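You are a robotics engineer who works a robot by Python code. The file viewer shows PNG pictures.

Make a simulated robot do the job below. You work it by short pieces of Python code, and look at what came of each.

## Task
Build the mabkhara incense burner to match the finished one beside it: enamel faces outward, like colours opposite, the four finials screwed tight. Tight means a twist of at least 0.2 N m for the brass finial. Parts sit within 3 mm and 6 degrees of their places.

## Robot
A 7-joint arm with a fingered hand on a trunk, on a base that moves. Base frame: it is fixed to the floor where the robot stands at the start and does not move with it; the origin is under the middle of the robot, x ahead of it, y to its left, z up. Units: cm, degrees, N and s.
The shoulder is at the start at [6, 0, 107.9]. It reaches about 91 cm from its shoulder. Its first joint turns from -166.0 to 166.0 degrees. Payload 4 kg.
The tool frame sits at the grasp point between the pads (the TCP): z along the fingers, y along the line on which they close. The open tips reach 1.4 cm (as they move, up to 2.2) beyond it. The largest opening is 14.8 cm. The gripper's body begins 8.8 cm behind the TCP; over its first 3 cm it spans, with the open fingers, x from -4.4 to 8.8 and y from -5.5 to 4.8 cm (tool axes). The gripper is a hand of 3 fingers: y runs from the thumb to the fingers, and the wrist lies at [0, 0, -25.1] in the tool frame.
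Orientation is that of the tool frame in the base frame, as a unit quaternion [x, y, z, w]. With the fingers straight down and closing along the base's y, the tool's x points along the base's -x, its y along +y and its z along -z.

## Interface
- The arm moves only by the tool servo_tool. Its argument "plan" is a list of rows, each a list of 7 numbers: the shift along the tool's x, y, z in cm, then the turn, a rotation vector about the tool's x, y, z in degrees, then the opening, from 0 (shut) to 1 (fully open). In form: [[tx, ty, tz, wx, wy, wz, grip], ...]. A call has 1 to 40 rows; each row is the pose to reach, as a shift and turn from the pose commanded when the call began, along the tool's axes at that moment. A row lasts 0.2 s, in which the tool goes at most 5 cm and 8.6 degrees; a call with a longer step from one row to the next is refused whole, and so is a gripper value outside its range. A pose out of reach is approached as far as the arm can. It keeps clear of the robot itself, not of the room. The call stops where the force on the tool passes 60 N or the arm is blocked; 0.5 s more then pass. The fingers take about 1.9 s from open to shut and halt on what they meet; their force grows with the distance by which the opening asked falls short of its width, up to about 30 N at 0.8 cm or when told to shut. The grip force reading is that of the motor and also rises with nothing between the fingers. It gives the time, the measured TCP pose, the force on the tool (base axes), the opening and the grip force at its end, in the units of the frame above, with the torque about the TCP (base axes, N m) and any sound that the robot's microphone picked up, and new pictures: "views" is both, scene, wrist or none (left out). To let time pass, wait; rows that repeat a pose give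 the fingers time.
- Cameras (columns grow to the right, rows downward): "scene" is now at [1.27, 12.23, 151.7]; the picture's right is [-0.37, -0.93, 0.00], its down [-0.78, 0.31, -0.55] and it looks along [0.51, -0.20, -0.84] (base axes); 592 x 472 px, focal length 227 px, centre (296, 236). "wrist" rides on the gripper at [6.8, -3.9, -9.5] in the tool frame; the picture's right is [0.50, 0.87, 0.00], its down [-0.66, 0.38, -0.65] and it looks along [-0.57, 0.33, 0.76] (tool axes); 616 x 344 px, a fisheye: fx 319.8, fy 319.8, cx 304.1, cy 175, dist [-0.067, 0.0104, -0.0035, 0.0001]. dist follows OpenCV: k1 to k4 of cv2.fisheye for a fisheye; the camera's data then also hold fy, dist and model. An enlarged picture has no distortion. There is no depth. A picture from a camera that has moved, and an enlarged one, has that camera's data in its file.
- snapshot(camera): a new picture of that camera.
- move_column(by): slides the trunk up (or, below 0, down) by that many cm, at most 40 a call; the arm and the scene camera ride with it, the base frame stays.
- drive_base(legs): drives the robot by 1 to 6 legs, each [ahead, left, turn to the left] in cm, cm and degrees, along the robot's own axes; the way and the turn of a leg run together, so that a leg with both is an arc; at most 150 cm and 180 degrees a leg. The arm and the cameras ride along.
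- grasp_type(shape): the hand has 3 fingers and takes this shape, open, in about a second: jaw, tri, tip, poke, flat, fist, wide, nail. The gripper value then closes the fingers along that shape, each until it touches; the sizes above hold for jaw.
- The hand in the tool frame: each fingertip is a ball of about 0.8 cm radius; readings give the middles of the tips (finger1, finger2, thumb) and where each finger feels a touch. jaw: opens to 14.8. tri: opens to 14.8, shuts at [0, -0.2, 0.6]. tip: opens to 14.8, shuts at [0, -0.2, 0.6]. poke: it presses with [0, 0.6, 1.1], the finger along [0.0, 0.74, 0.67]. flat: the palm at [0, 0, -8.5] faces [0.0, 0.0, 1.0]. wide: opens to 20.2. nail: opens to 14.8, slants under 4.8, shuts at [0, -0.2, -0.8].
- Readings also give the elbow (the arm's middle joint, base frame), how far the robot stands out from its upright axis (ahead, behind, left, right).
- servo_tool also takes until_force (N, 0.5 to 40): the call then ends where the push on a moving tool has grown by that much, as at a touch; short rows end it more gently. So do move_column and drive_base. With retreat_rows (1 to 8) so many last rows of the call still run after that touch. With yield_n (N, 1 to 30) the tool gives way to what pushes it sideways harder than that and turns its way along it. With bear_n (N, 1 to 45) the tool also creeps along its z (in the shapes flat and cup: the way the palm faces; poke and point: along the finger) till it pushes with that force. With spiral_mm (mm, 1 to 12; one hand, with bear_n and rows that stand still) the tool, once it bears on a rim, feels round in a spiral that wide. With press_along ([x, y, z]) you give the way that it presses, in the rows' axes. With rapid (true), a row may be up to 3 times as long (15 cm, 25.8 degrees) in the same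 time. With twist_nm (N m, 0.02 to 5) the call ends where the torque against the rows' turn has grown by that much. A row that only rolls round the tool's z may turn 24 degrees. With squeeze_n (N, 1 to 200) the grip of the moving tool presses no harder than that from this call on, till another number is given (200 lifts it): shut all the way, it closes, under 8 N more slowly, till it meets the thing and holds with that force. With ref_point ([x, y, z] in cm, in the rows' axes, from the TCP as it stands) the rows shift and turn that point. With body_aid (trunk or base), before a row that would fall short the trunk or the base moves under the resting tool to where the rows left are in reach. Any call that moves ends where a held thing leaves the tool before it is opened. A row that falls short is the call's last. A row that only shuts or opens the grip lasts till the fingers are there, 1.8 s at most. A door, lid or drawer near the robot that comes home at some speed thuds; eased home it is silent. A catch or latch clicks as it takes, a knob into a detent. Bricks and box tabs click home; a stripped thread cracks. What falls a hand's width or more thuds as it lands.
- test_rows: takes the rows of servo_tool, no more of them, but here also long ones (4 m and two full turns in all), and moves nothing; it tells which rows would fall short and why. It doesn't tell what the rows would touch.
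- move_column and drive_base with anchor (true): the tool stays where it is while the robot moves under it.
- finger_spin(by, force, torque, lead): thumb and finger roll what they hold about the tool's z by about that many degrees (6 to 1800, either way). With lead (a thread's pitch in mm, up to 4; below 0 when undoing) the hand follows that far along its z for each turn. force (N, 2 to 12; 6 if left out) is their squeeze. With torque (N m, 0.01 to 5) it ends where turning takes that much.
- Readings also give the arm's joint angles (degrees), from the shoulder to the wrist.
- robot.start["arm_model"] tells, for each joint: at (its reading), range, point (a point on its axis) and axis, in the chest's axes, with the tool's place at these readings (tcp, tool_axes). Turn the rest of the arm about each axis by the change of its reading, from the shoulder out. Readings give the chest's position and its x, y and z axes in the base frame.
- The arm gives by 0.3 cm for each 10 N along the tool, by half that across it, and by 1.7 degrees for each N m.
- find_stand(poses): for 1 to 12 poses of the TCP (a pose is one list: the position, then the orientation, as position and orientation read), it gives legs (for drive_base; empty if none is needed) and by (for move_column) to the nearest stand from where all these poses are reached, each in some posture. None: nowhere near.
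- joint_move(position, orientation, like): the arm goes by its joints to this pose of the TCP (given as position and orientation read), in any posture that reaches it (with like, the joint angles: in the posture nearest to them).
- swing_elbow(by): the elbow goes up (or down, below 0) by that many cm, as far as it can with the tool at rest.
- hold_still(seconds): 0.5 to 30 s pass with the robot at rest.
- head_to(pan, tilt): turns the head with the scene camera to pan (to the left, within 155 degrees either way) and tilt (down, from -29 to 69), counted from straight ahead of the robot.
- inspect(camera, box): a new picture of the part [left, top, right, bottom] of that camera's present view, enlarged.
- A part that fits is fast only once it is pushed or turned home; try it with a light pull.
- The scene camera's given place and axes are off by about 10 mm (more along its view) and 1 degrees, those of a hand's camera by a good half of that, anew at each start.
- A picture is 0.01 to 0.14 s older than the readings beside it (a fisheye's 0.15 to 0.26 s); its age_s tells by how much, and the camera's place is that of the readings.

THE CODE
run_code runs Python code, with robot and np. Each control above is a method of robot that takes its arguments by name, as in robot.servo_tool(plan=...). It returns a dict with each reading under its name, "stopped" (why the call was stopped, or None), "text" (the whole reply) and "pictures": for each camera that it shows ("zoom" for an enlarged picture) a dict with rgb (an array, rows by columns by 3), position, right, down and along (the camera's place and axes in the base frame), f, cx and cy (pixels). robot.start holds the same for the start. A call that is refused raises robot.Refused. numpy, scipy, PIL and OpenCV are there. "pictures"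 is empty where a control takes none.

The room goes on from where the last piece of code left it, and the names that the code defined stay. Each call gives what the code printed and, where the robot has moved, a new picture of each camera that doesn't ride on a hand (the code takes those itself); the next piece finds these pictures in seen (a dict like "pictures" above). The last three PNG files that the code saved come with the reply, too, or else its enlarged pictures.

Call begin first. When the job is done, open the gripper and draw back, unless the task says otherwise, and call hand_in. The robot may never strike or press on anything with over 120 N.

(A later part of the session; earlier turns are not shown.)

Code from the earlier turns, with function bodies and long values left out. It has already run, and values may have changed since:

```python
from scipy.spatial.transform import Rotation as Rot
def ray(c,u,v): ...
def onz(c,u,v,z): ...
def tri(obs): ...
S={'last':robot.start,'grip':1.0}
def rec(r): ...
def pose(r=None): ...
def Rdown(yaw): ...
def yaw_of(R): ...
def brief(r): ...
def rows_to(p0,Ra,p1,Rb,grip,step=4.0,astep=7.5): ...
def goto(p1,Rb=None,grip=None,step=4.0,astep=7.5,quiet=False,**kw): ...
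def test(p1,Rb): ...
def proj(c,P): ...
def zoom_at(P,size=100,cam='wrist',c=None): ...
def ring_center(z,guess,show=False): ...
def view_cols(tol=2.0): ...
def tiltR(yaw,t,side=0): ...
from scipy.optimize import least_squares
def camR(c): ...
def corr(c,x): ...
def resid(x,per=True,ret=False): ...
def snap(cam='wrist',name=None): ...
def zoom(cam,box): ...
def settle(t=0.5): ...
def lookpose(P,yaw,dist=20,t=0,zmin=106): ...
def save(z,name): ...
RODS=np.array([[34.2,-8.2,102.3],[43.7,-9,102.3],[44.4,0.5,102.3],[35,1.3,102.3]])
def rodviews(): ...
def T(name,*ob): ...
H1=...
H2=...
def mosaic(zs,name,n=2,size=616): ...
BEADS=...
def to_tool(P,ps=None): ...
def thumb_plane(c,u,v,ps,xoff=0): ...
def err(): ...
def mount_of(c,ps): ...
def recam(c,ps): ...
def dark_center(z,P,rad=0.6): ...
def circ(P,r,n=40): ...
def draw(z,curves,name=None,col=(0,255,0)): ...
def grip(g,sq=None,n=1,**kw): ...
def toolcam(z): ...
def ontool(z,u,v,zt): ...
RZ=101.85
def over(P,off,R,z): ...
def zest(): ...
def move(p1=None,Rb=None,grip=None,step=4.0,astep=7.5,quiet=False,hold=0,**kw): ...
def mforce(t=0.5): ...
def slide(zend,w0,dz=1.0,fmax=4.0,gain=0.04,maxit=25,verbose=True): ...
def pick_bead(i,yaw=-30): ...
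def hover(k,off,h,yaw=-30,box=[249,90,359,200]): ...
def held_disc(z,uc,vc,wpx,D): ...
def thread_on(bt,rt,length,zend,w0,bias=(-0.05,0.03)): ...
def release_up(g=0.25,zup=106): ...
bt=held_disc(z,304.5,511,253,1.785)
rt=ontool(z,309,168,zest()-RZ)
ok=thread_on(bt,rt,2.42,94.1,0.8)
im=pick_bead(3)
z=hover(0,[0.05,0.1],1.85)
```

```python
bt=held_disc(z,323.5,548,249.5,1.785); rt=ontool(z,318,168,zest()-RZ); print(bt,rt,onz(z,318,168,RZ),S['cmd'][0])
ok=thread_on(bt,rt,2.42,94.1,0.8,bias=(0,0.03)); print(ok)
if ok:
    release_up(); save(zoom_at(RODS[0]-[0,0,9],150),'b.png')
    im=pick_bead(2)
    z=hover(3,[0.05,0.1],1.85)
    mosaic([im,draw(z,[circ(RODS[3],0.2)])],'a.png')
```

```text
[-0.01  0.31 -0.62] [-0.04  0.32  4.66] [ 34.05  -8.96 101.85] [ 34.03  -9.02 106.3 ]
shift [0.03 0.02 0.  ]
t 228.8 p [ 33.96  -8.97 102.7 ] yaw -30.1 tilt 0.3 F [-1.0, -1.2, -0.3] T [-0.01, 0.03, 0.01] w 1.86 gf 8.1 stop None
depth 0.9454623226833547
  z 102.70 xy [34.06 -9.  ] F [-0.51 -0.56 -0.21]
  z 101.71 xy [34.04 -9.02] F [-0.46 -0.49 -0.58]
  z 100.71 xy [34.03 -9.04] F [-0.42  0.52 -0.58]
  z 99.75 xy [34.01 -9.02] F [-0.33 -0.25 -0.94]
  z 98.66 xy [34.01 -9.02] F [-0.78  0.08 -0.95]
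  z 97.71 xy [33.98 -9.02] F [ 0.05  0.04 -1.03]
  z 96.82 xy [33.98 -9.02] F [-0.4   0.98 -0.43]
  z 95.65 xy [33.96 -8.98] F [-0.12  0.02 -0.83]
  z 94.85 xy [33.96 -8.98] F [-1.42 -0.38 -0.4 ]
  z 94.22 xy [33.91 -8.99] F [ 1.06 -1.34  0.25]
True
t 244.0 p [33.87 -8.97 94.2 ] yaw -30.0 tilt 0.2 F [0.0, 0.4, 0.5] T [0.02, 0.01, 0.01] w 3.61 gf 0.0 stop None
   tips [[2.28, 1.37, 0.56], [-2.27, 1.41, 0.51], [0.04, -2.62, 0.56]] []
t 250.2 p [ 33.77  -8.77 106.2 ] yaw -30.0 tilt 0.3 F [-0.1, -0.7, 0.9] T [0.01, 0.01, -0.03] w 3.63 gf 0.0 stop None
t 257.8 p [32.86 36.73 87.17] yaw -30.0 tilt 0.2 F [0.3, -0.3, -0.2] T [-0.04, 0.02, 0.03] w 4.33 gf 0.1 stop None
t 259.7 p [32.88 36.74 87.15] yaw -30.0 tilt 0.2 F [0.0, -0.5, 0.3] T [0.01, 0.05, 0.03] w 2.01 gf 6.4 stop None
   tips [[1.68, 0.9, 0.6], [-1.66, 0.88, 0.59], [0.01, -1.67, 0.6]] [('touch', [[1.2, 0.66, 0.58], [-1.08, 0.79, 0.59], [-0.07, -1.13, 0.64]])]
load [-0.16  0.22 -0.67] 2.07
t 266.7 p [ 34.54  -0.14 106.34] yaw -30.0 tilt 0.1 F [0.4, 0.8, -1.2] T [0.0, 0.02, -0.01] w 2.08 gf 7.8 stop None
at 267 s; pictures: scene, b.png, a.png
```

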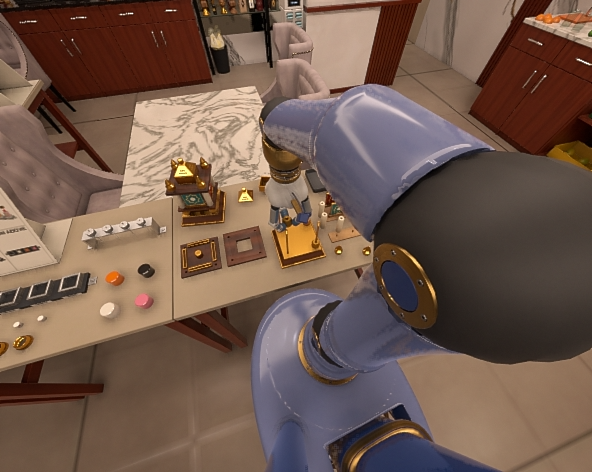

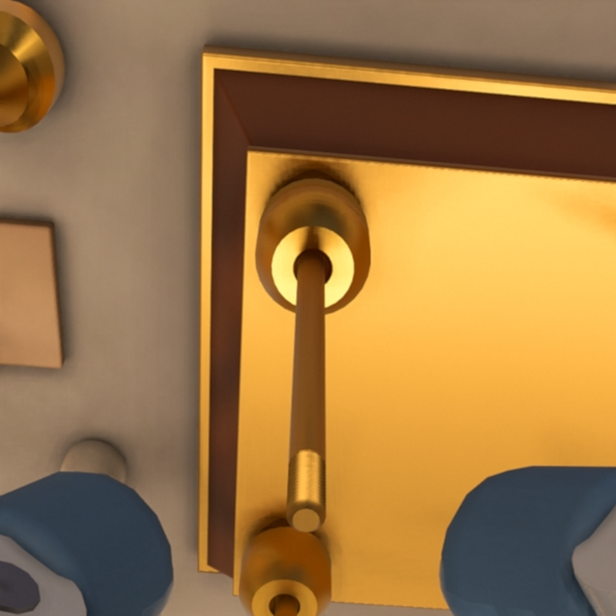

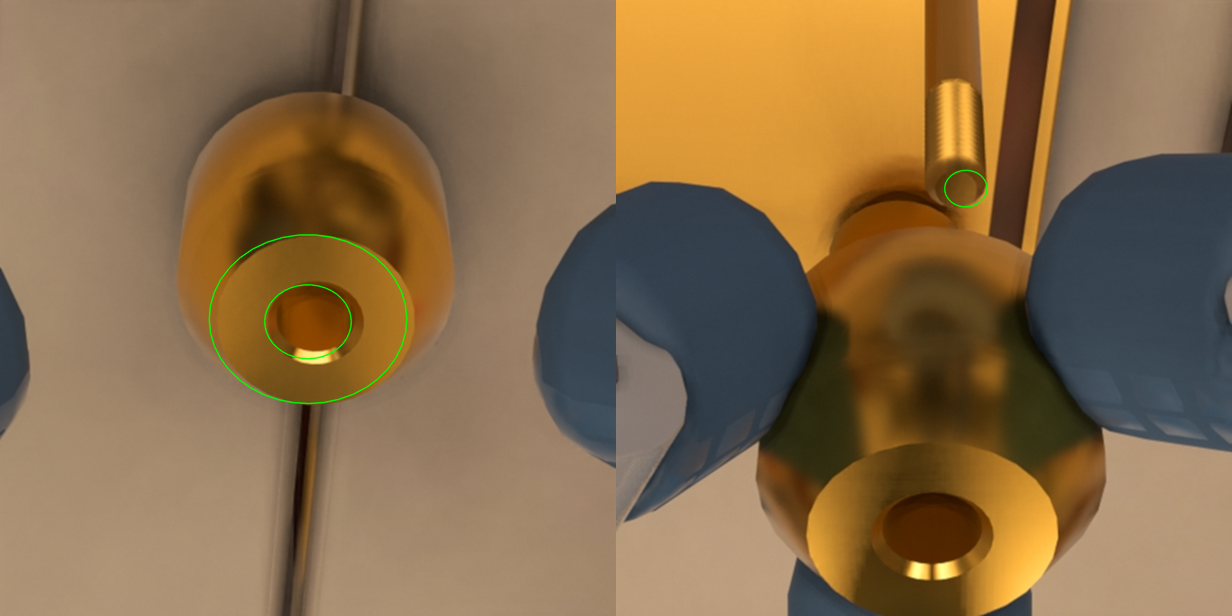

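```python
bt=held_disc(z,316.5,535,251,1.785); rt=ontool(z,341,188,zest()-RZ); print(bt,rt,onz(z,341,188,RZ),S['cmd'][0])
ok=thread_on(bt,rt,2.42,94.1,0.8,bias=(0,0.0)); print(ok)
if ok:
    release_up(); 
    move([31,-4,108],Rdown(-30),grip=1.0,hold=6); settle(); B4=zoom_at([39,-4.7,96],260); draw(B4,[circ(q,0.2) for q in RODS],'a.png'); print(S['last']['text'])
```

```text
[ 0.07  0.21 -0.62] [-0.03  0.56  4.47] [ 34.87   0.14 101.85] [ 34.84   0.1  106.3 ]
shift [0.26 0.26 0.  ]
t 268.9 p [ 35.08   0.25 103.89] yaw -30.0 tilt 0.1 F [-0.6, -0.1, 0.3] T [0.0, -0.03, 0.0] w 2.14 gf 7.7 stop stopped in row 5: the force on the tool changed by as much as was asked; the commanded pose now lies on the row's line, as far along as the tool got
depth -0.2372277237168845
ON TOP? [-0.28 -0.03  0.25]
False
at 269 s; pictures: scene
```

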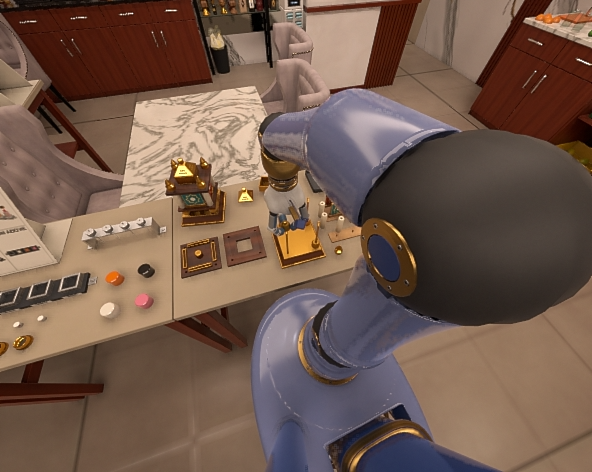

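```python
move(over(RODS[3],[0.07,0.21],Rdown(-30),106.3),step=1); settle(); brief(S['last']); print(S['cmd'][0])
z=zoom('wrist',[249,90,359,200]); draw(z,[circ(RODS[3],0.2)],'a.png'); print(S['last']['text'])
```

```text
t 270.4 p [ 34.8    0.05 106.34] yaw -30.0 tilt 0.1 F [-0.3, -0.5, -0.9] T [-0.01, -0.02, -0.01] w 2.14 gf 8.1 stop None
t 270.9 p [ 34.78   0.06 106.32] yaw -30.0 tilt 0.1 F [-0.9, -0.3, 0.5] T [0.0, 0.01, 0.0] w 2.14 gf 7.8 stop None
[ 34.8  -0.  106.3]
t: 270.9
position: [34.78, 0.06, 106.32]
orientation: [0.259, 0.966, 0.0, 0.001]
contact_force: [-0.9, -0.3, 0.5]
mean force: [-0.46, 0.39, -0.37]
torque: [0.0, 0.01, 0.0]
grip_width: 2.14
grip_force: 7.8
shape: tip
fingertips: [[1.75, 0.98, 0.47], [-1.63, 1.02, 0.53], [-0.02, -1.58, 0.45]]
touch: [[1.24, 0.76, 0.5], [-1.11, 0.83, 0.62], [-0.16, -1.01, 0.49]]
joint angles: [4.8, -9.8, 4.5, 124.7, 0.7, 64.9, -60.5]
elbow: [3.9, 0.43, 141.57]
trunk travel left (down, up): [-51.4, 7.6]
robot x, y, heading: [-0.34, 0.01, -0.3]
stands out: [40.9, 28.5, 31.4, 26.1]
chest position: [0.01, 0.05, 107.83]
chest axes: [[1.0, 0.0, 0.0], [0.0, 1.0, -0.0001], [0.0, 0.0001, 1.0]]
head pan, tilt: [-21.5, 57.0]
at 271 s; pictures: scene, a.png
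```

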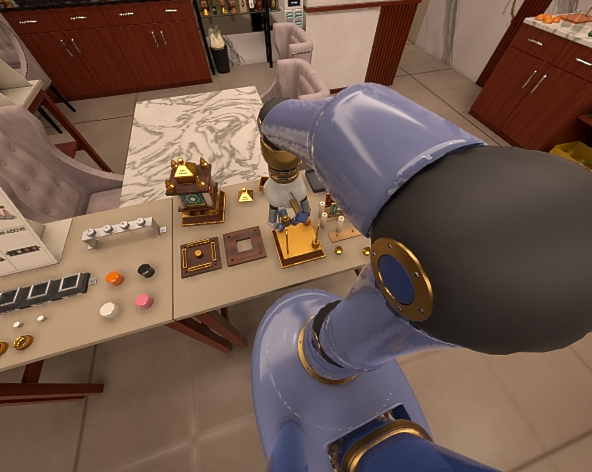

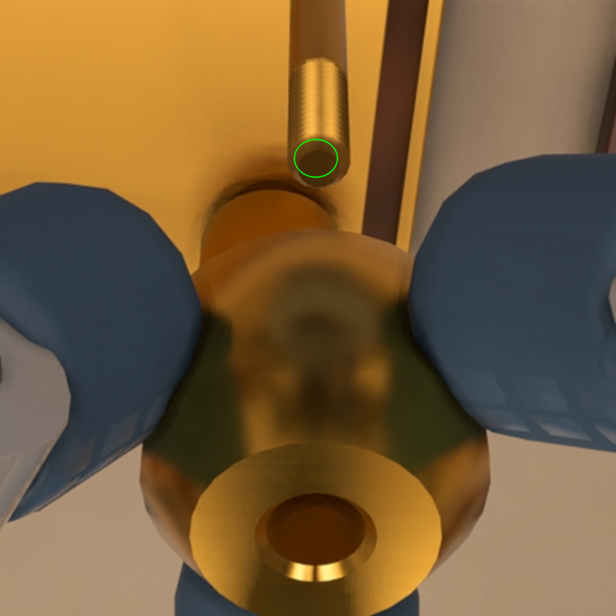

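```python
bt=held_disc(z,315.5,536,251,1.785); rt=ontool(z,319,166,zest()-RZ); print(bt,rt,onz(z,319,166,RZ),S['cmd'][0])
ok=thread_on(bt,rt,2.42,94.1,0.8,bias=(0,0.0)); print(ok)
if ok:
    release_up(); 
    move([31,-4,108],Rdown(-30),grip=1.0,hold=6); settle(); B4=zoom_at([39,-4.7,96],260); draw(B4,[circ(q,0.2) for q in RODS],'a.png'); print(S['last']['text'])
```

```text
[ 0.06  0.2  -0.62] [0.08 0.26 4.46] [ 34.96   0.25 101.85] [ 34.8  -0.  106.3]
shift [0.01 0.06 0.  ]
t 273.9 p [ 34.8    0.18 102.66] yaw -30.0 tilt 0.1 F [0.5, -0.6, -0.5] T [0.0, -0.01, 0.02] w 2.14 gf 8.0 stop None
depth 0.9881286443028756
  z 102.67 xy [34.81  0.05] F [ 0.09 -0.2  -0.28]
  z 101.64 xy [34.81  0.05] F [-0.1  -0.23 -0.47]
  z 100.58 xy [34.81  0.05] F [ 0.09  0.1  -0.56]
  z 99.76 xy [34.81  0.05] F [-0.27  0.8  -0.76]
  z 98.85 xy [34.8   0.08] F [ 0.21  1.17 -0.32]
  z 97.59 xy [34.81  0.13] F [2.27 0.27 0.34]
  z 96.64 xy [34.9   0.14] F [ 0.28  0.3  -0.74]
  z 95.58 xy [34.9   0.14] F [-0.39 -0.4  -0.51]
  z 94.55 xy [34.9   0.14] F [-0.36  0.31 -1.11]
  z 94.17 xy [34.9   0.14] F [ 0.11  0.17 -0.37]
True
t 289.2 p [34.93  0.16 94.19] yaw -30.0 tilt 0.1 F [0.2, 0.2, 0.1] T [-0.02, -0.01, -0.01] w 3.58 gf 0.1 stop None
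   tips [[2.33, 1.31, 0.58], [-2.21, 1.42, 0.6], [0.01, -2.65, 0.5]] []
t 295.5 p [ 34.59   0.21 106.08] yaw -30.0 tilt 0.1 F [0.1, 0.3, 0.4] T [0.01, 0.0, 0.01] w 3.58 gf 0.0 stop None
t 297.6 p [ 30.81  -3.87 108.04] yaw -30.0 tilt 0.1 F [0.7, -0.3, 0.2] T [0.0, 0.0, -0.03] w 14.73 gf 0.0 stop None
t: 298.1
position: [30.81, -3.87, 108.04]
orientation: [0.259, 0.966, 0.0, 0.001]
contact_force: [0.1, 0.3, 0.0]
mean force: [0.21, 0.25, 0.16]
torque: [-0.01, -0.03, 0.0]
grip_width: 14.73
grip_force: 0.1
shape: tip
fingertips: [[7.08, 4.13, 0.57], [-7.11, 4.1, 0.52], [0.03, -8.23, 0.68]]
joint angles: [7.0, -17.2, -1.6, 127.9, -0.6, 69.1, -68.1]
elbow: [-0.44, 0.63, 141.15]
trunk travel left (down, up): [-51.4, 7.6]
robot x, y, heading: [-0.34, 0.01, -0.3]
stands out: [40.0, 28.5, 31.4, 26.1]
chest position: [0.01, 0.05, 107.83]
chest axes: [[1.0, 0.0, 0.0], [0.0, 1.0, -0.0001], [0.0, 0.0001, 1.0]]
head pan, tilt: [-21.5, 57.0]
at 298 s; pictures: scene, a.png
```

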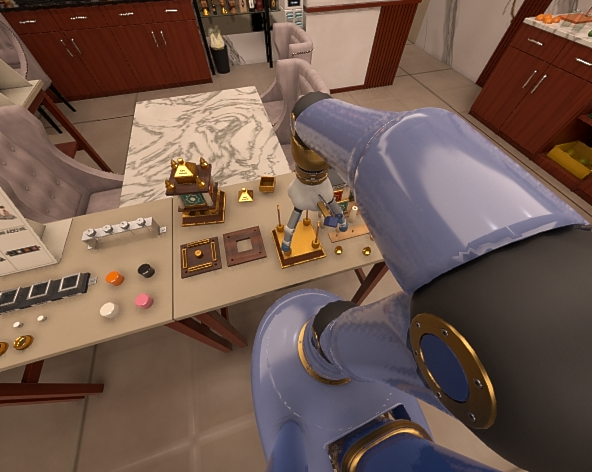

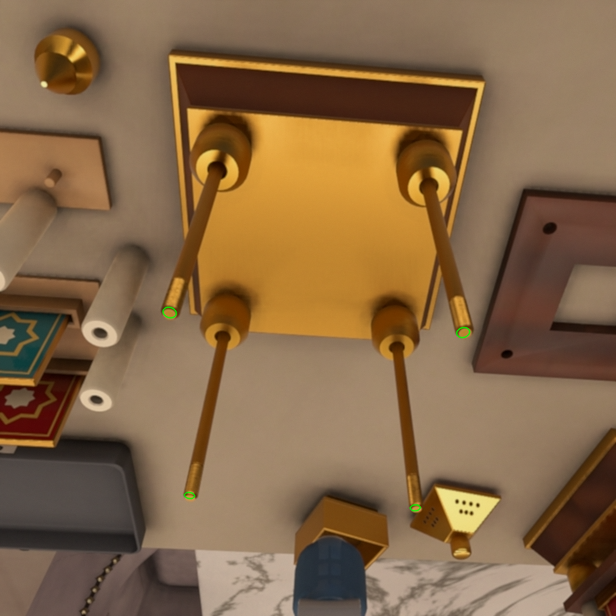

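```python
def sq_fit(Pts):
    c=np.mean(Pts,0); a=[np.degrees(np.arctan2(*(q-c)[[1,0]])) for q in Pts]
    yw=np.mean([((x-45)+45)%90-45 for x in a]); return c,yw
RC,RYAW=sq_fit(RODS); PC,PYAW=sq_fit(H1); print(RC,RYAW,PC,PYAW,sq_fit(H2))
def sq(c,yaw,h,z=None):
    R=Rot.from_euler('z',yaw,degrees=True); c=np.array(c,float).copy()
    if z is not None: c[2]=z
    return c+R.apply([[-h,-h,0],[h,-h,0],[h,h,0],[-h,h,0],[-h,-h,0]])
move([40,20,107],Rdown(PYAW-30),grip=0.25); move([PC[0]-0.05,PC[1],93]); move([PC[0]-0.05,PC[1],91.5]); settle()
z=zoom_at([PC[0],PC[1],86],300); draw(z,[circ(q,0.39) for q in H1]+[circ([PC[0],PC[1],87.87],1.0),sq(PC,PYAW,6.15)],'a.png'); snap('wrist','w.png')
```

```text
[ 39.01  -4.75 101.87] -5.048558653349708 [46.44 26.67 85.83] -4.960298322200094 (array([45.18, 12.25, 86.03]), np.float64(-4.971998639624012))
t 300.1 p [ 39.86  19.87 106.97] yaw -34.8 tilt 0.4 F [0.4, 0.2, -0.1] T [0.01, 0.01, 0.04] w 4.34 gf 0.0 stop None
t 301.7 p [46.28 26.7  93.11] yaw -34.8 tilt 0.4 F [0.0, 0.5, -0.3] T [0.0, -0.02, -0.04] w 3.79 gf 0.0 stop None
t 302.4 p [46.39 26.7  91.41] yaw -34.8 tilt 0.4 F [0.8, 0.4, 0.9] T [-0.03, -0.03, 0.03] w 3.79 gf 0.1 stop None
at 303 s; pictures: scene, a.png, w.png
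```

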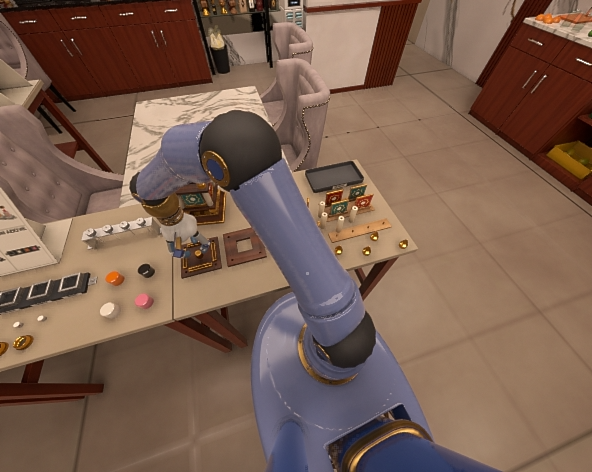

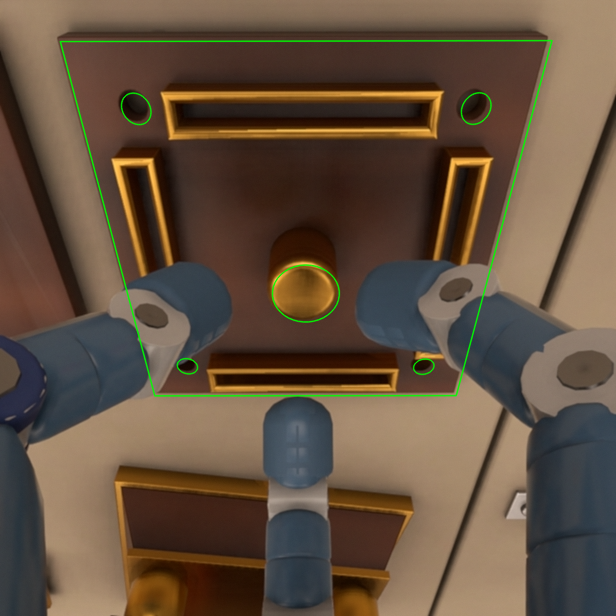

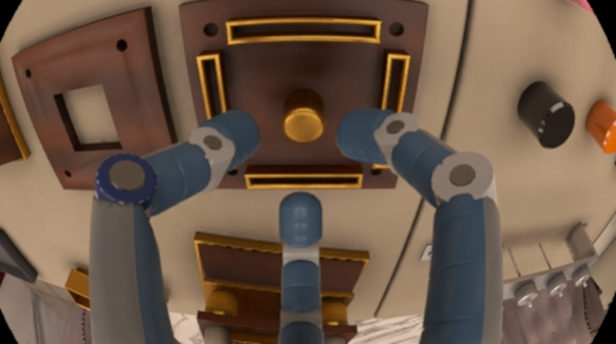

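```python
r=move([PC[0]-0.05,PC[1]-0.03,87.6],step=1.0,until_force=5); assert not r['stopped']
grip(0,sq=16,n=4); settle()
zg=zoom('wrist',[135,0,475,300]); 
move([PC[0],PC[1],92],step=1.0); print(mforce(1),S['last']['torque'],S['last']['grip_width'],S['last']['grip_force'])
zh=zoom('wrist',[135,0,475,300]); mosaic([zg,zh],'a.png'); snap('wrist','w.png')
```

```text
t 304.8 p [46.38 26.67 87.66] yaw -34.8 tilt 0.4 F [0.7, 0.1, -0.8] T [0.01, -0.01, 0.0] w 3.79 gf 0.0 stop None
t 306.8 p [46.33 26.62 87.62] yaw -34.8 tilt 0.3 F [-0.8, 0.0, 0.0] T [0.01, 0.0, -0.03] w 1.72 gf 16.1 stop None
   tips [[1.59, 0.77, 0.64], [-1.3, 0.65, 0.61], [-0.07, -1.48, 0.44]] [('touch', [[1.09, 0.57, 0.66], [-0.88, 0.44, 0.56], [0.05, -0.95, 0.49]])]
t 308.7 p [46.22 26.82 92.17] yaw -34.8 tilt 0.3 F [-0.1, 0.5, -2.2] T [0.01, -0.01, 0.01] w 1.73 gf 15.8 stop None
[-0.49  0.06 -2.05] [0.0, -0.01, 0.05] 1.73 15.9
at 310 s; pictures: scene, a.png, w.png
```

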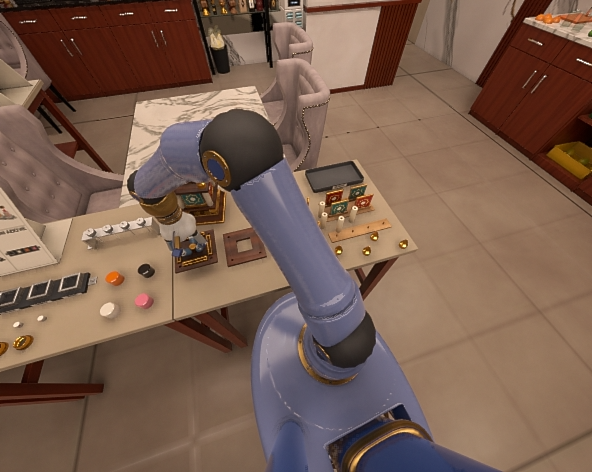

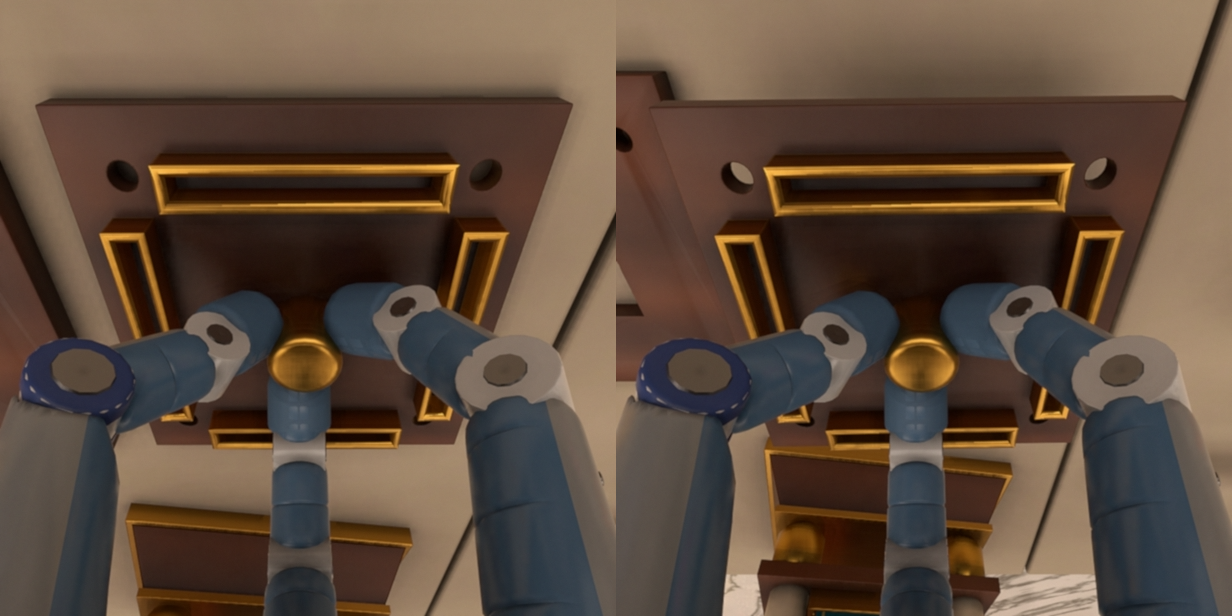

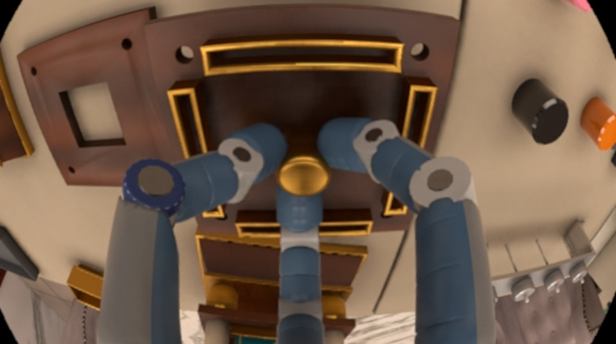

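```python
def pnp(obs,p0,R0_,ret=False):
    # obs: list of (cam, model point, uv); returns pose of model in cam's frame of reference
    def f(x):
        R=Rot.from_rotvec(x[3:])*R0_
        return np.concatenate([(proj(c,x[:3]+R.apply(m))-np.array(uv))*600/c['f'] for c,m,uv in obs])
    s=least_squares(f,np.r_[p0,0,0,0]); print('  pnp rms %.2f'%np.sqrt(np.mean(s.fun**2)))
    return s.x[:3],Rot.from_rotvec(s.x[3:])*R0_
hs=4.588
def plate_obs(z,uvs):
    M=[(-6.15,-6.15,0),(-6.15,6.15,0),(6.15,-6.15,0),(6.15,6.15,0),(-hs,-hs,0),(-hs,hs,0),(0,0,2.05)]
    return [(toolcam(z),m,uv) for m,uv in zip(M,uvs)]
Rrel=Rdown(-30).inv()
pg,Rg=pnp(plate_obs(zg,[(36,105),(573,102),(158,444),(453,444),(122,176),(486,175),(306,365)]),[0,0,1.8],Rrel)
ph,Rh=pnp(plate_obs(zh,[(33,108),(570,101),(157,444),(451,442),(121,177),(485,173),(305,365)]),[0,0,1.8],Rrel)
for p_,R_ in((pg,Rg),(ph,Rh)): print(p_,np.degrees((Rdown(-30)*R_).as_rotvec()))
def tool_for(pobj,Robj,ph,Rh):
    R=Robj*Rh.inv(); return np.array(pobj,float)-R.apply(ph),R
Rz=lambda a: Rot.from_euler('z',a,degrees=True)
move([PC[0]-2,PC[1]-2,108],step=3)
p,R=tool_for([RC[0],RC[1],RZ+0.62+3],Rz(RYAW),ph,Rh); print(p,yaw_of(R))
move([p[0],p[1],108],R,step=3); p,R=tool_for([RC[0],RC[1],RZ+0.62+1.2],Rz(RYAW),ph,Rh); move(p,R,step=1); settle(); brief(S['last']); print(err())
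z=zoom('wrist',[135,0,475,300]); save(z,'a.png'); save(zoom_at([RC[0],RC[1],100],70,cam='scene'),'b.png')
```

```text
pnp rms 0.87
  pnp rms 1.16
[0.13 0.09 1.81] [ 0.04 -0.   -0.08]
[0.11 0.07 1.84] [-0.5   0.3   0.07]
t 311.4 p [ 44.45  24.85 108.12] yaw -34.7 tilt 0.3 F [0.4, 0.5, -2.5] T [0.0, 0.0, -0.03] w 1.73 gf 15.7 stop None
[ 39.05  -4.89 107.31] -35.11561116149832
t 314.1 p [ 38.88  -4.84 107.86] yaw -35.3 tilt 0.6 F [-0.4, -0.8, -1.4] T [0.0, 0.01, 0.0] w 1.74 gf 16.5 stop None
t 315.1 p [ 39.01  -4.85 105.61] yaw -35.3 tilt 0.3 F [0.6, 0.3, -2.3] T [-0.01, 0.0, 0.03] w 1.74 gf 16.3 stop None
t 315.6 p [ 39.03  -4.85 105.63] yaw -35.3 tilt 0.4 F [0.1, 0.3, -1.7] T [0.03, 0.02, 0.02] w 1.74 gf 16.0 stop None
(array([-0.02,  0.04,  0.12]), array([-0.18,  0.14, -0.16]))
at 316 s; pictures: scene, a.png, b.png
```

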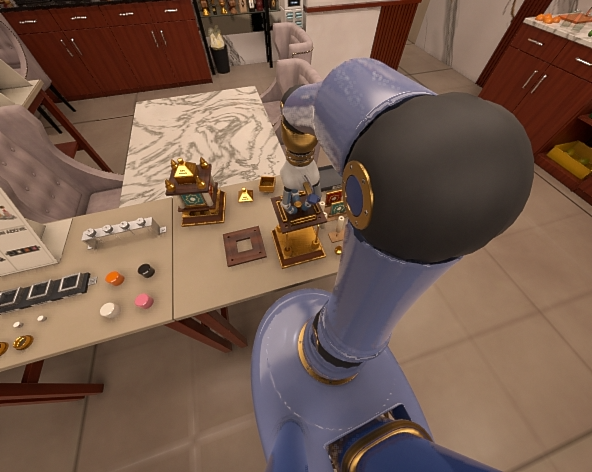

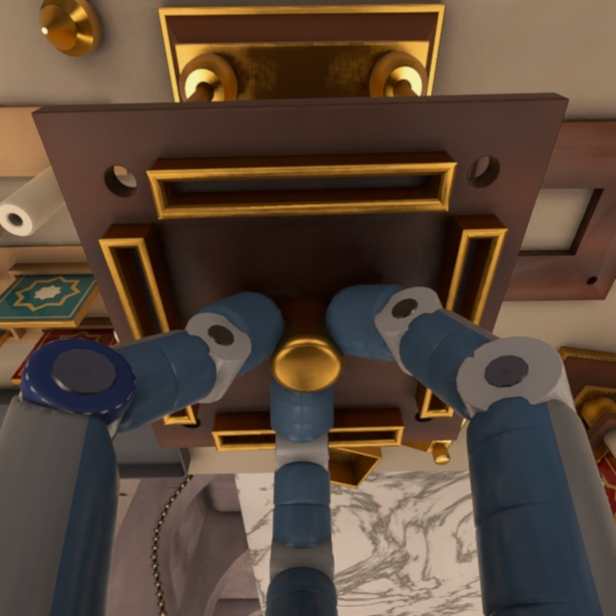

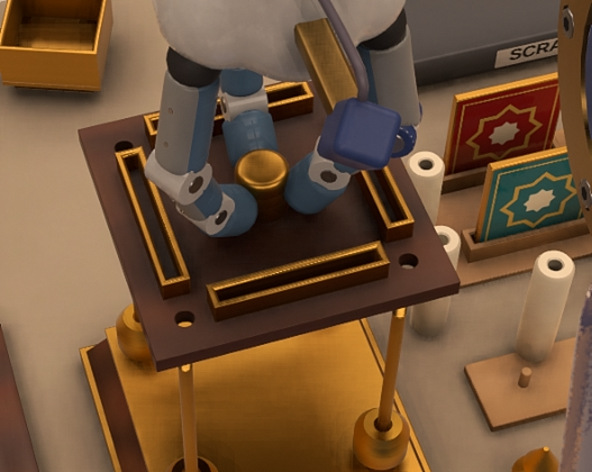

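```python
ph,Rh=pnp(plate_obs(z,[(32,112),(569,99),(161,448),(455,440),(121,180),(485,171),(306,365)]),[0,0,1.8],Rrel); print(ph,np.degrees((Rdown(-30)*Rh).as_rotvec()))
p,R=tool_for([RC[0],RC[1],RZ+0.62+0.3],Rz(RYAW),ph,Rh); move(p,R,step=0.5,until_force=3); settle(); brief(S['last']); print(err())
def hole_views(ph,Rh,th=0.62,pts=((-hs,-hs),(-hs,hs)),size=50):
    c=snap(); ct=toolcam(c); ims=[]; zs=[]
    for a,b in pts:
        Pt=ph+Rh.apply([a,b,0]); u,v=proj(ct,Pt); v=max(v,size/2); z=zoom('wrist',[u-size/2,v-size/2,u+size/2,v+size/2]); zs.append(z)
        zt=toolcam(z); im=draw(zt,[ph+Rh.apply(circ([a,b,0],0.39)),ph+Rh.apply(circ([a,b,-th],0.39))])
        im=draw({**z,'rgb':im},[circ(q,0.2) for q in RODS if abs(proj(z,q)-308).max()<400],col=(255,0,0)); ims.append(im)
    return zs,ims
zs,ims=hole_views(ph,Rh); mosaic(ims,'a.png'); mosaic(zs,'b.png')
z=zoom('wrist',[135,0,475,300]); draw(toolcam(z),[ph+Rh.apply(sq([0,0,0],0,6.15))],'c.png')
```

```text
pnp rms 0.88
[0.13 0.11 1.82] [-0.94  0.16  0.72]
t 316.3 p [ 39.13  -4.99 104.65] yaw -35.7 tilt 0.9 F [-0.5, -0.6, -3.2] T [0.01, -0.04, 0.01] w 1.74 gf 15.5 stop None
t 316.8 p [ 39.12  -4.98 104.66] yaw -35.6 tilt 0.9 F [-1.1, 0.3, -1.6] T [-0.01, 0.0, -0.02] w 1.74 gf 16.4 stop None
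(array([ 0.08, -0.03,  0.07]), array([-0.09, -0.14,  0.13]))
at 317 s; pictures: scene, a.png, b.png, c.png
```

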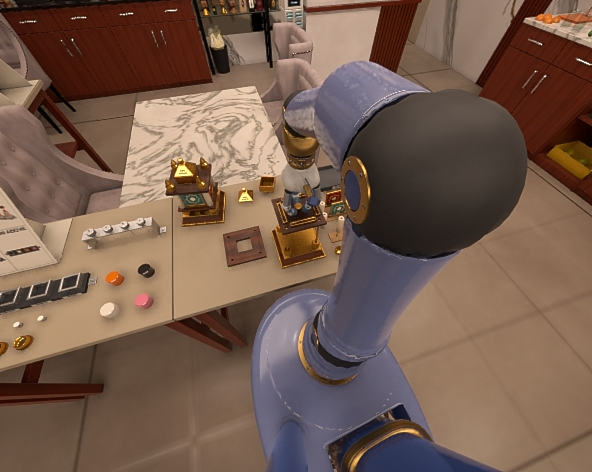

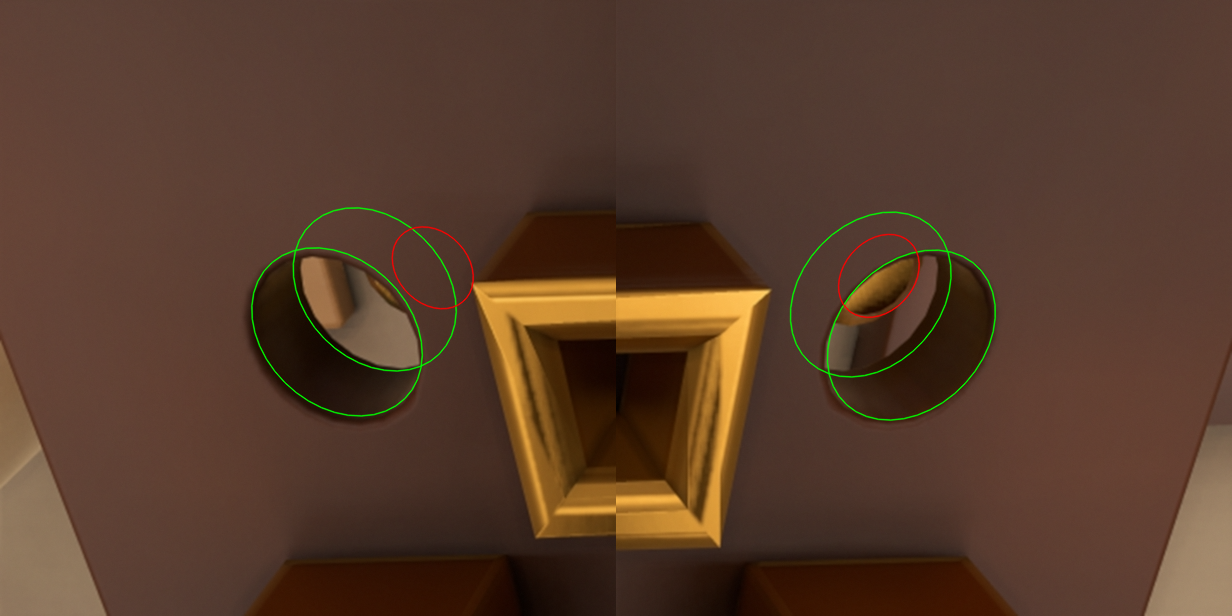

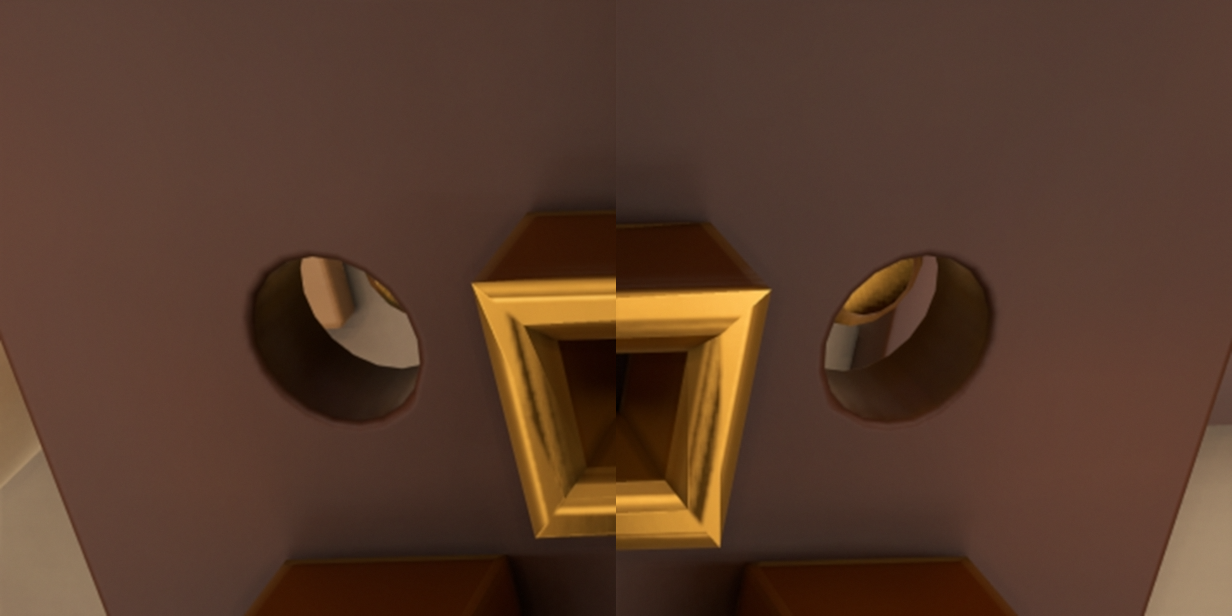

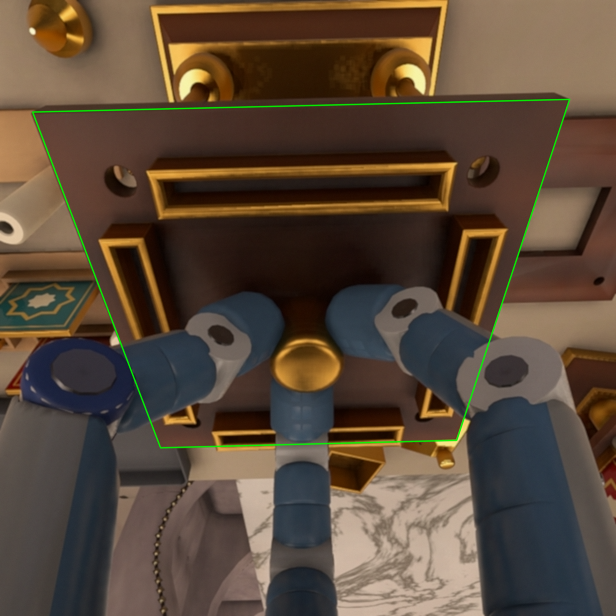

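```python
p=S['cmd'][0]+[0.0,0.13,0]; move(p); settle(); zs,ims=hole_views(ph,Rh)
r=move(p-[0,0,1.3],step=0.12,until_force=3); print(mforce(),S['last']['torque']); zs2,ims2=hole_views(ph,Rh)
mosaic(ims+zs2,'a.png',size=450); save(zoom_at([RC[0],RC[1],100],70,cam='scene'),'b.png')
```

```text
t 317.3 p [ 39.01  -4.88 104.51] yaw -35.6 tilt 0.9 F [-0.6, -0.6, -2.5] T [-0.02, 0.01, -0.01] w 1.74 gf 15.7 stop None
t 320.3 p [ 39.05  -4.75 103.34] yaw -35.6 tilt 0.9 F [0.3, -0.8, -2.6] T [0.01, 0.01, 0.01] w 1.74 gf 16.0 stop None
[ 0.18 -0.05 -2.06] [-0.03, 0.01, 0.03]
at 321 s; pictures: scene, a.png, b.png
```

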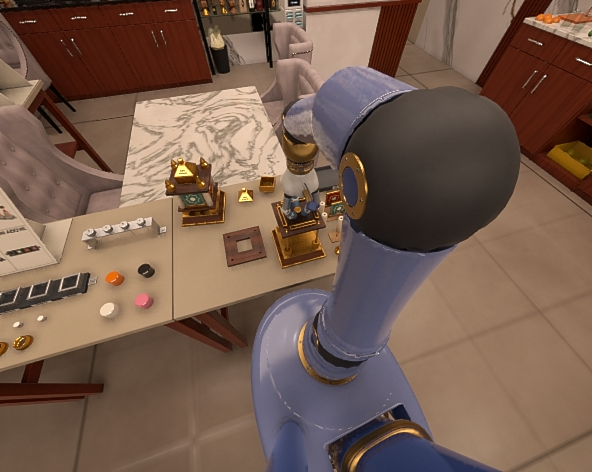

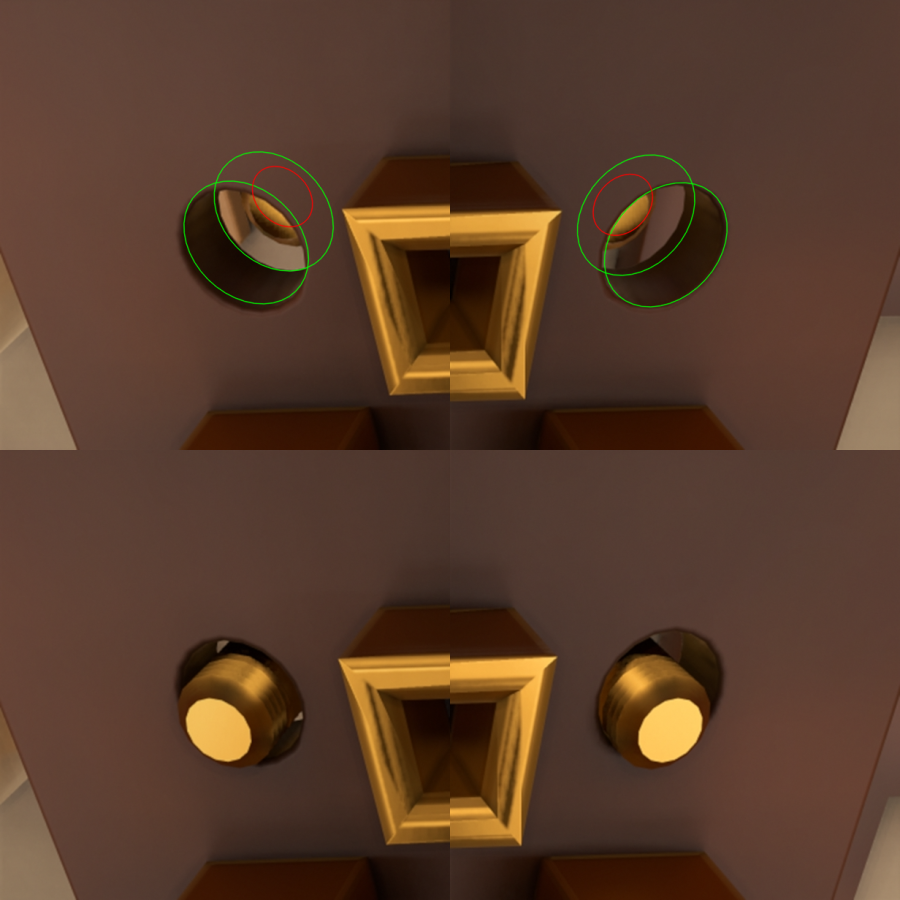

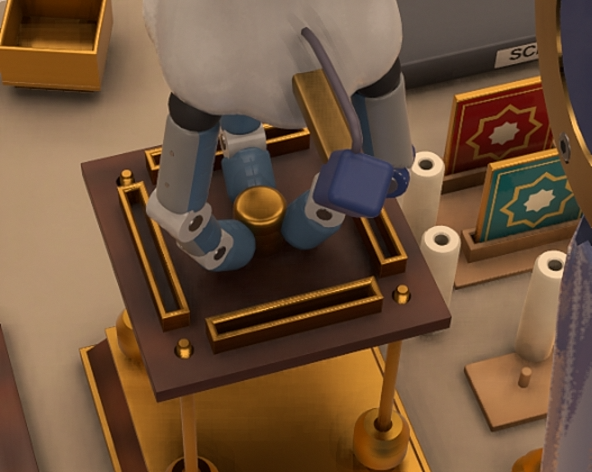

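```python
print(slide(98.5,2.05)); snap('wrist','w.png'); save(zoom_at([RC[0],RC[1],98],70,cam='scene'),'b.png')
```

```text
z 103.34 xy [39.04 -4.82] F [-0.27 -0.28 -1.79]
  z 102.56 xy [39.04 -4.82] F [ 0.52  0.   -1.68]
  z 101.33 xy [39.04 -4.82] F [-0.03  0.36 -2.06]
  z 100.36 xy [39.04 -4.82] F [-0.22  0.13 -2.36]
  z 99.46 xy [39.04 -4.82] F [ 0.08  0.05 -1.95]
  z 98.52 xy [39.04 -4.82] F [-0.23  0.06 -1.91]
True
at 329 s; pictures: scene, w.png, b.png
```

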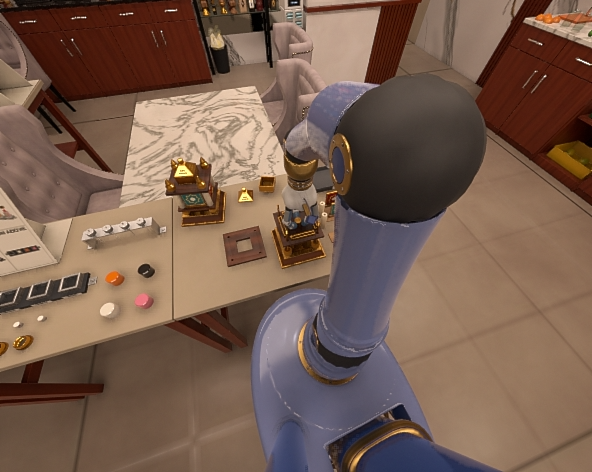

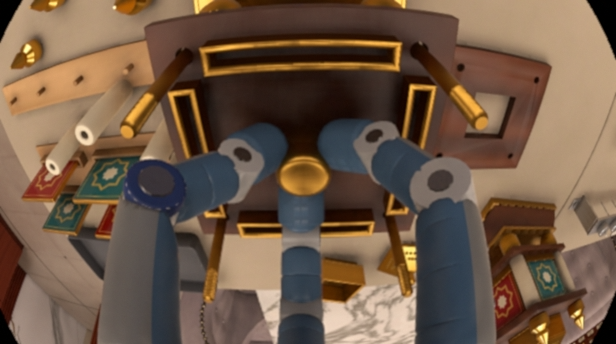

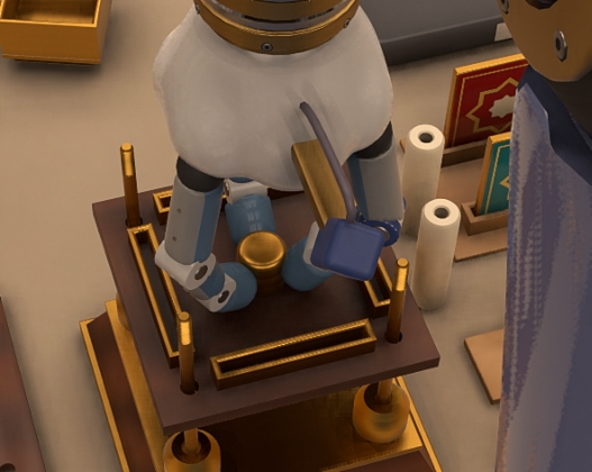

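```python
print(slide(94.4,2.05)); p=S['cmd'][0].copy(); p[2]=93.2
r=move(p,step=0.12,until_force=3.5); print(mforce(),S['last']['torque'])
snap('wrist','w.png'); save(zoom_at([RC[0],RC[1],95],70,cam='scene'),'b.png')
```

```text
z 98.52 xy [39.04 -4.82] F [ 0.52  0.17 -1.54]
  z 97.52 xy [39.04 -4.82] F [ 0.64  1.71 -0.96]
  z 96.50 xy [39.06 -4.75] F [ 0.35 -0.28 -1.75]
  z 95.50 xy [39.06 -4.75] F [ 1.36 -0.6  -2.19]
  z 94.69 xy [39.12 -4.77] F [-0.61 -0.35 -2.32]
  z 94.38 xy [39.09 -4.79] F [ 0.2   0.69 -1.61]
True
t 338.8 p [39.12 -4.94 94.29] yaw -35.7 tilt 0.8 F [-1.6, 0.4, -0.8] T [-0.03, 0.02, -0.02] w 1.78 gf 16.1 stop stopped in row 5: the force on the tool changed by as much as was asked; the commanded pose now lies on the row's line, as far along as the tool got
[ 0.1  -0.05 -1.37] [-0.01, -0.03, -0.01]
at 339 s; pictures: scene, w.png, b.png
```

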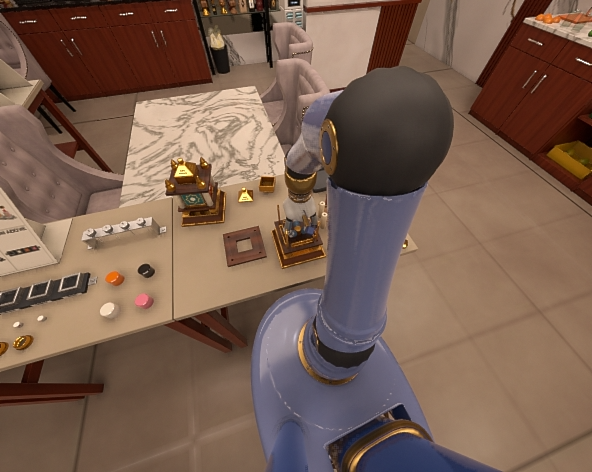

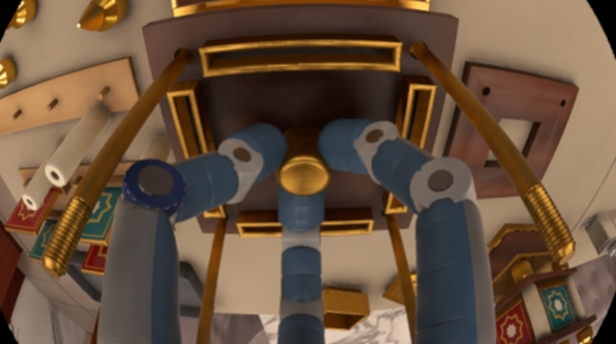

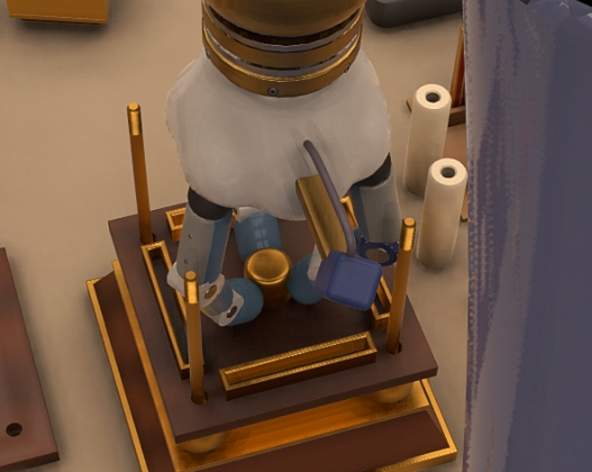

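```python
for i in range(3):
    p=S['cmd'][0].copy(); p[2]=93.2
    r=move(p,step=0.12,until_force=4); F=mforce(); print(F,S['last']['torque'],S['cmd'][0])
    if F[2]>0.3: break
save(zoom_at([RC[0],RC[1],95],70,cam='scene'),'b.png')
```

```text
t 340.4 p [39.13 -4.92 94.28] yaw -35.7 tilt 0.8 F [0.2, 0.7, -1.8] T [-0.01, -0.02, -0.05] w 1.76 gf 16.0 stop stopped in row 3: the force on the tool changed by as much as was asked; the commanded pose now lies on the row's line, as far along as the tool got
[ 0.16  0.31 -1.77] [-0.04, -0.03, -0.03] [39.09 -4.79 94.28]
t 341.9 p [38.98 -4.86 94.18] yaw -35.6 tilt 0.8 F [0.1, -0.3, -0.4] T [-0.03, -0.04, 0.0] w 1.77 gf 15.4 stop stopped in row 2: the force on the tool changed by as much as was asked; the commanded pose now lies on the row's line, as far along as the tool got
[ 0.54 -0.05 -1.65] [-0.04, -0.02, -0.05] [39.09 -4.79 94.18]
t 343.5 p [38.99 -4.85 94.18] yaw -35.6 tilt 0.8 F [0.4, -0.3, -1.5] T [0.0, 0.02, 0.03] w 1.77 gf 16.0 stop stopped in row 3: the force on the tool changed by as much as was asked; the commanded pose now lies on the row's line, as far along as the tool got
[ 0.11  0.01 -1.31] [-0.05, -0.03, 0.04] [39.09 -4.79 94.18]
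at 344 s; pictures: scene, b.png
```

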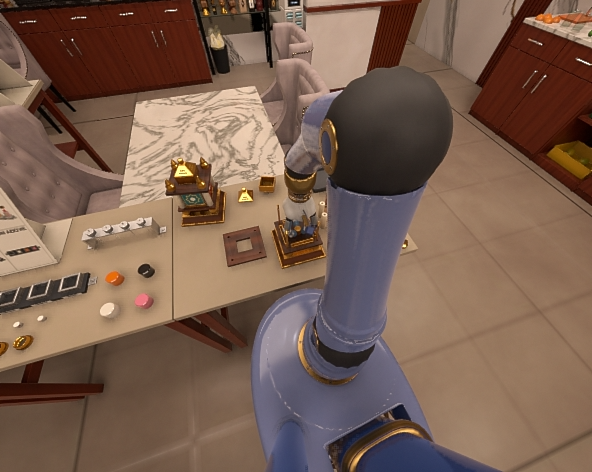

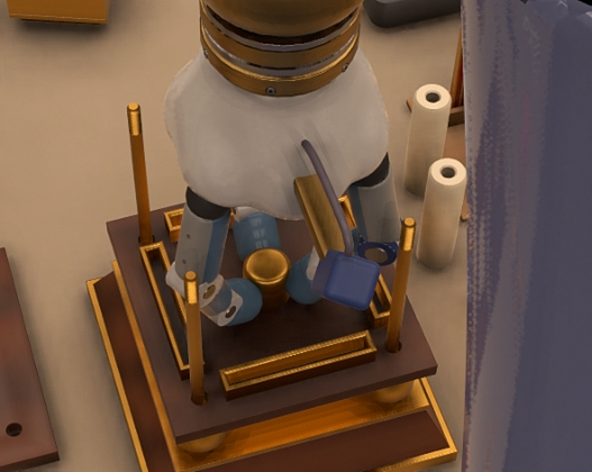

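```python
za=zoom('wrist',[135,0,475,300])
grip(0.18); print(mforce()); zb=zoom('wrist',[135,0,475,300])
p=S['cmd'][0].copy(); p[2]=105; r=move(p,step=1.5,until_force=4)
mosaic([za,zb],'b.png')
if not r['stopped']:
    move([31,-4,108],Rdown(-30),quiet=True); grip(1.0); settle(); B5=zoom_at([39,-4.7,95],240); draw(B5,[circ(q,0.2) for q in RODS]+[sq(RC,RYAW,6.15,92.1)],'a.png')
```

```text
t 345.2 p [38.99 -4.85 94.16] yaw -35.6 tilt 0.9 F [0.2, 0.1, 0.7] T [0.01, 0.02, 0.0] w 2.7 gf 0.1 stop None
   tips [[1.8, 1.03, 0.56], [-1.86, 1.12, 0.61], [-0.04, -2.08, 0.5]] []
[-0.13  0.12  0.13]
t 350.4 p [ 39.04  -4.7  105.15] yaw -35.6 tilt 0.8 F [-0.8, 0.4, -0.4] T [0.03, -0.03, 0.01] w 2.63 gf 0.1 stop None
t 353.2 p [ 30.81  -4.22 107.88] yaw -30.0 tilt 0.2 F [-0.2, 0.5, -0.7] T [0.03, -0.01, 0.0] w 14.59 gf 0.0 stop None
   tips [[7.12, 4.12, 0.57], [-7.1, 4.14, 0.61], [0.02, -8.16, 0.57]] []
at 354 s; pictures: scene, b.png, a.png
```

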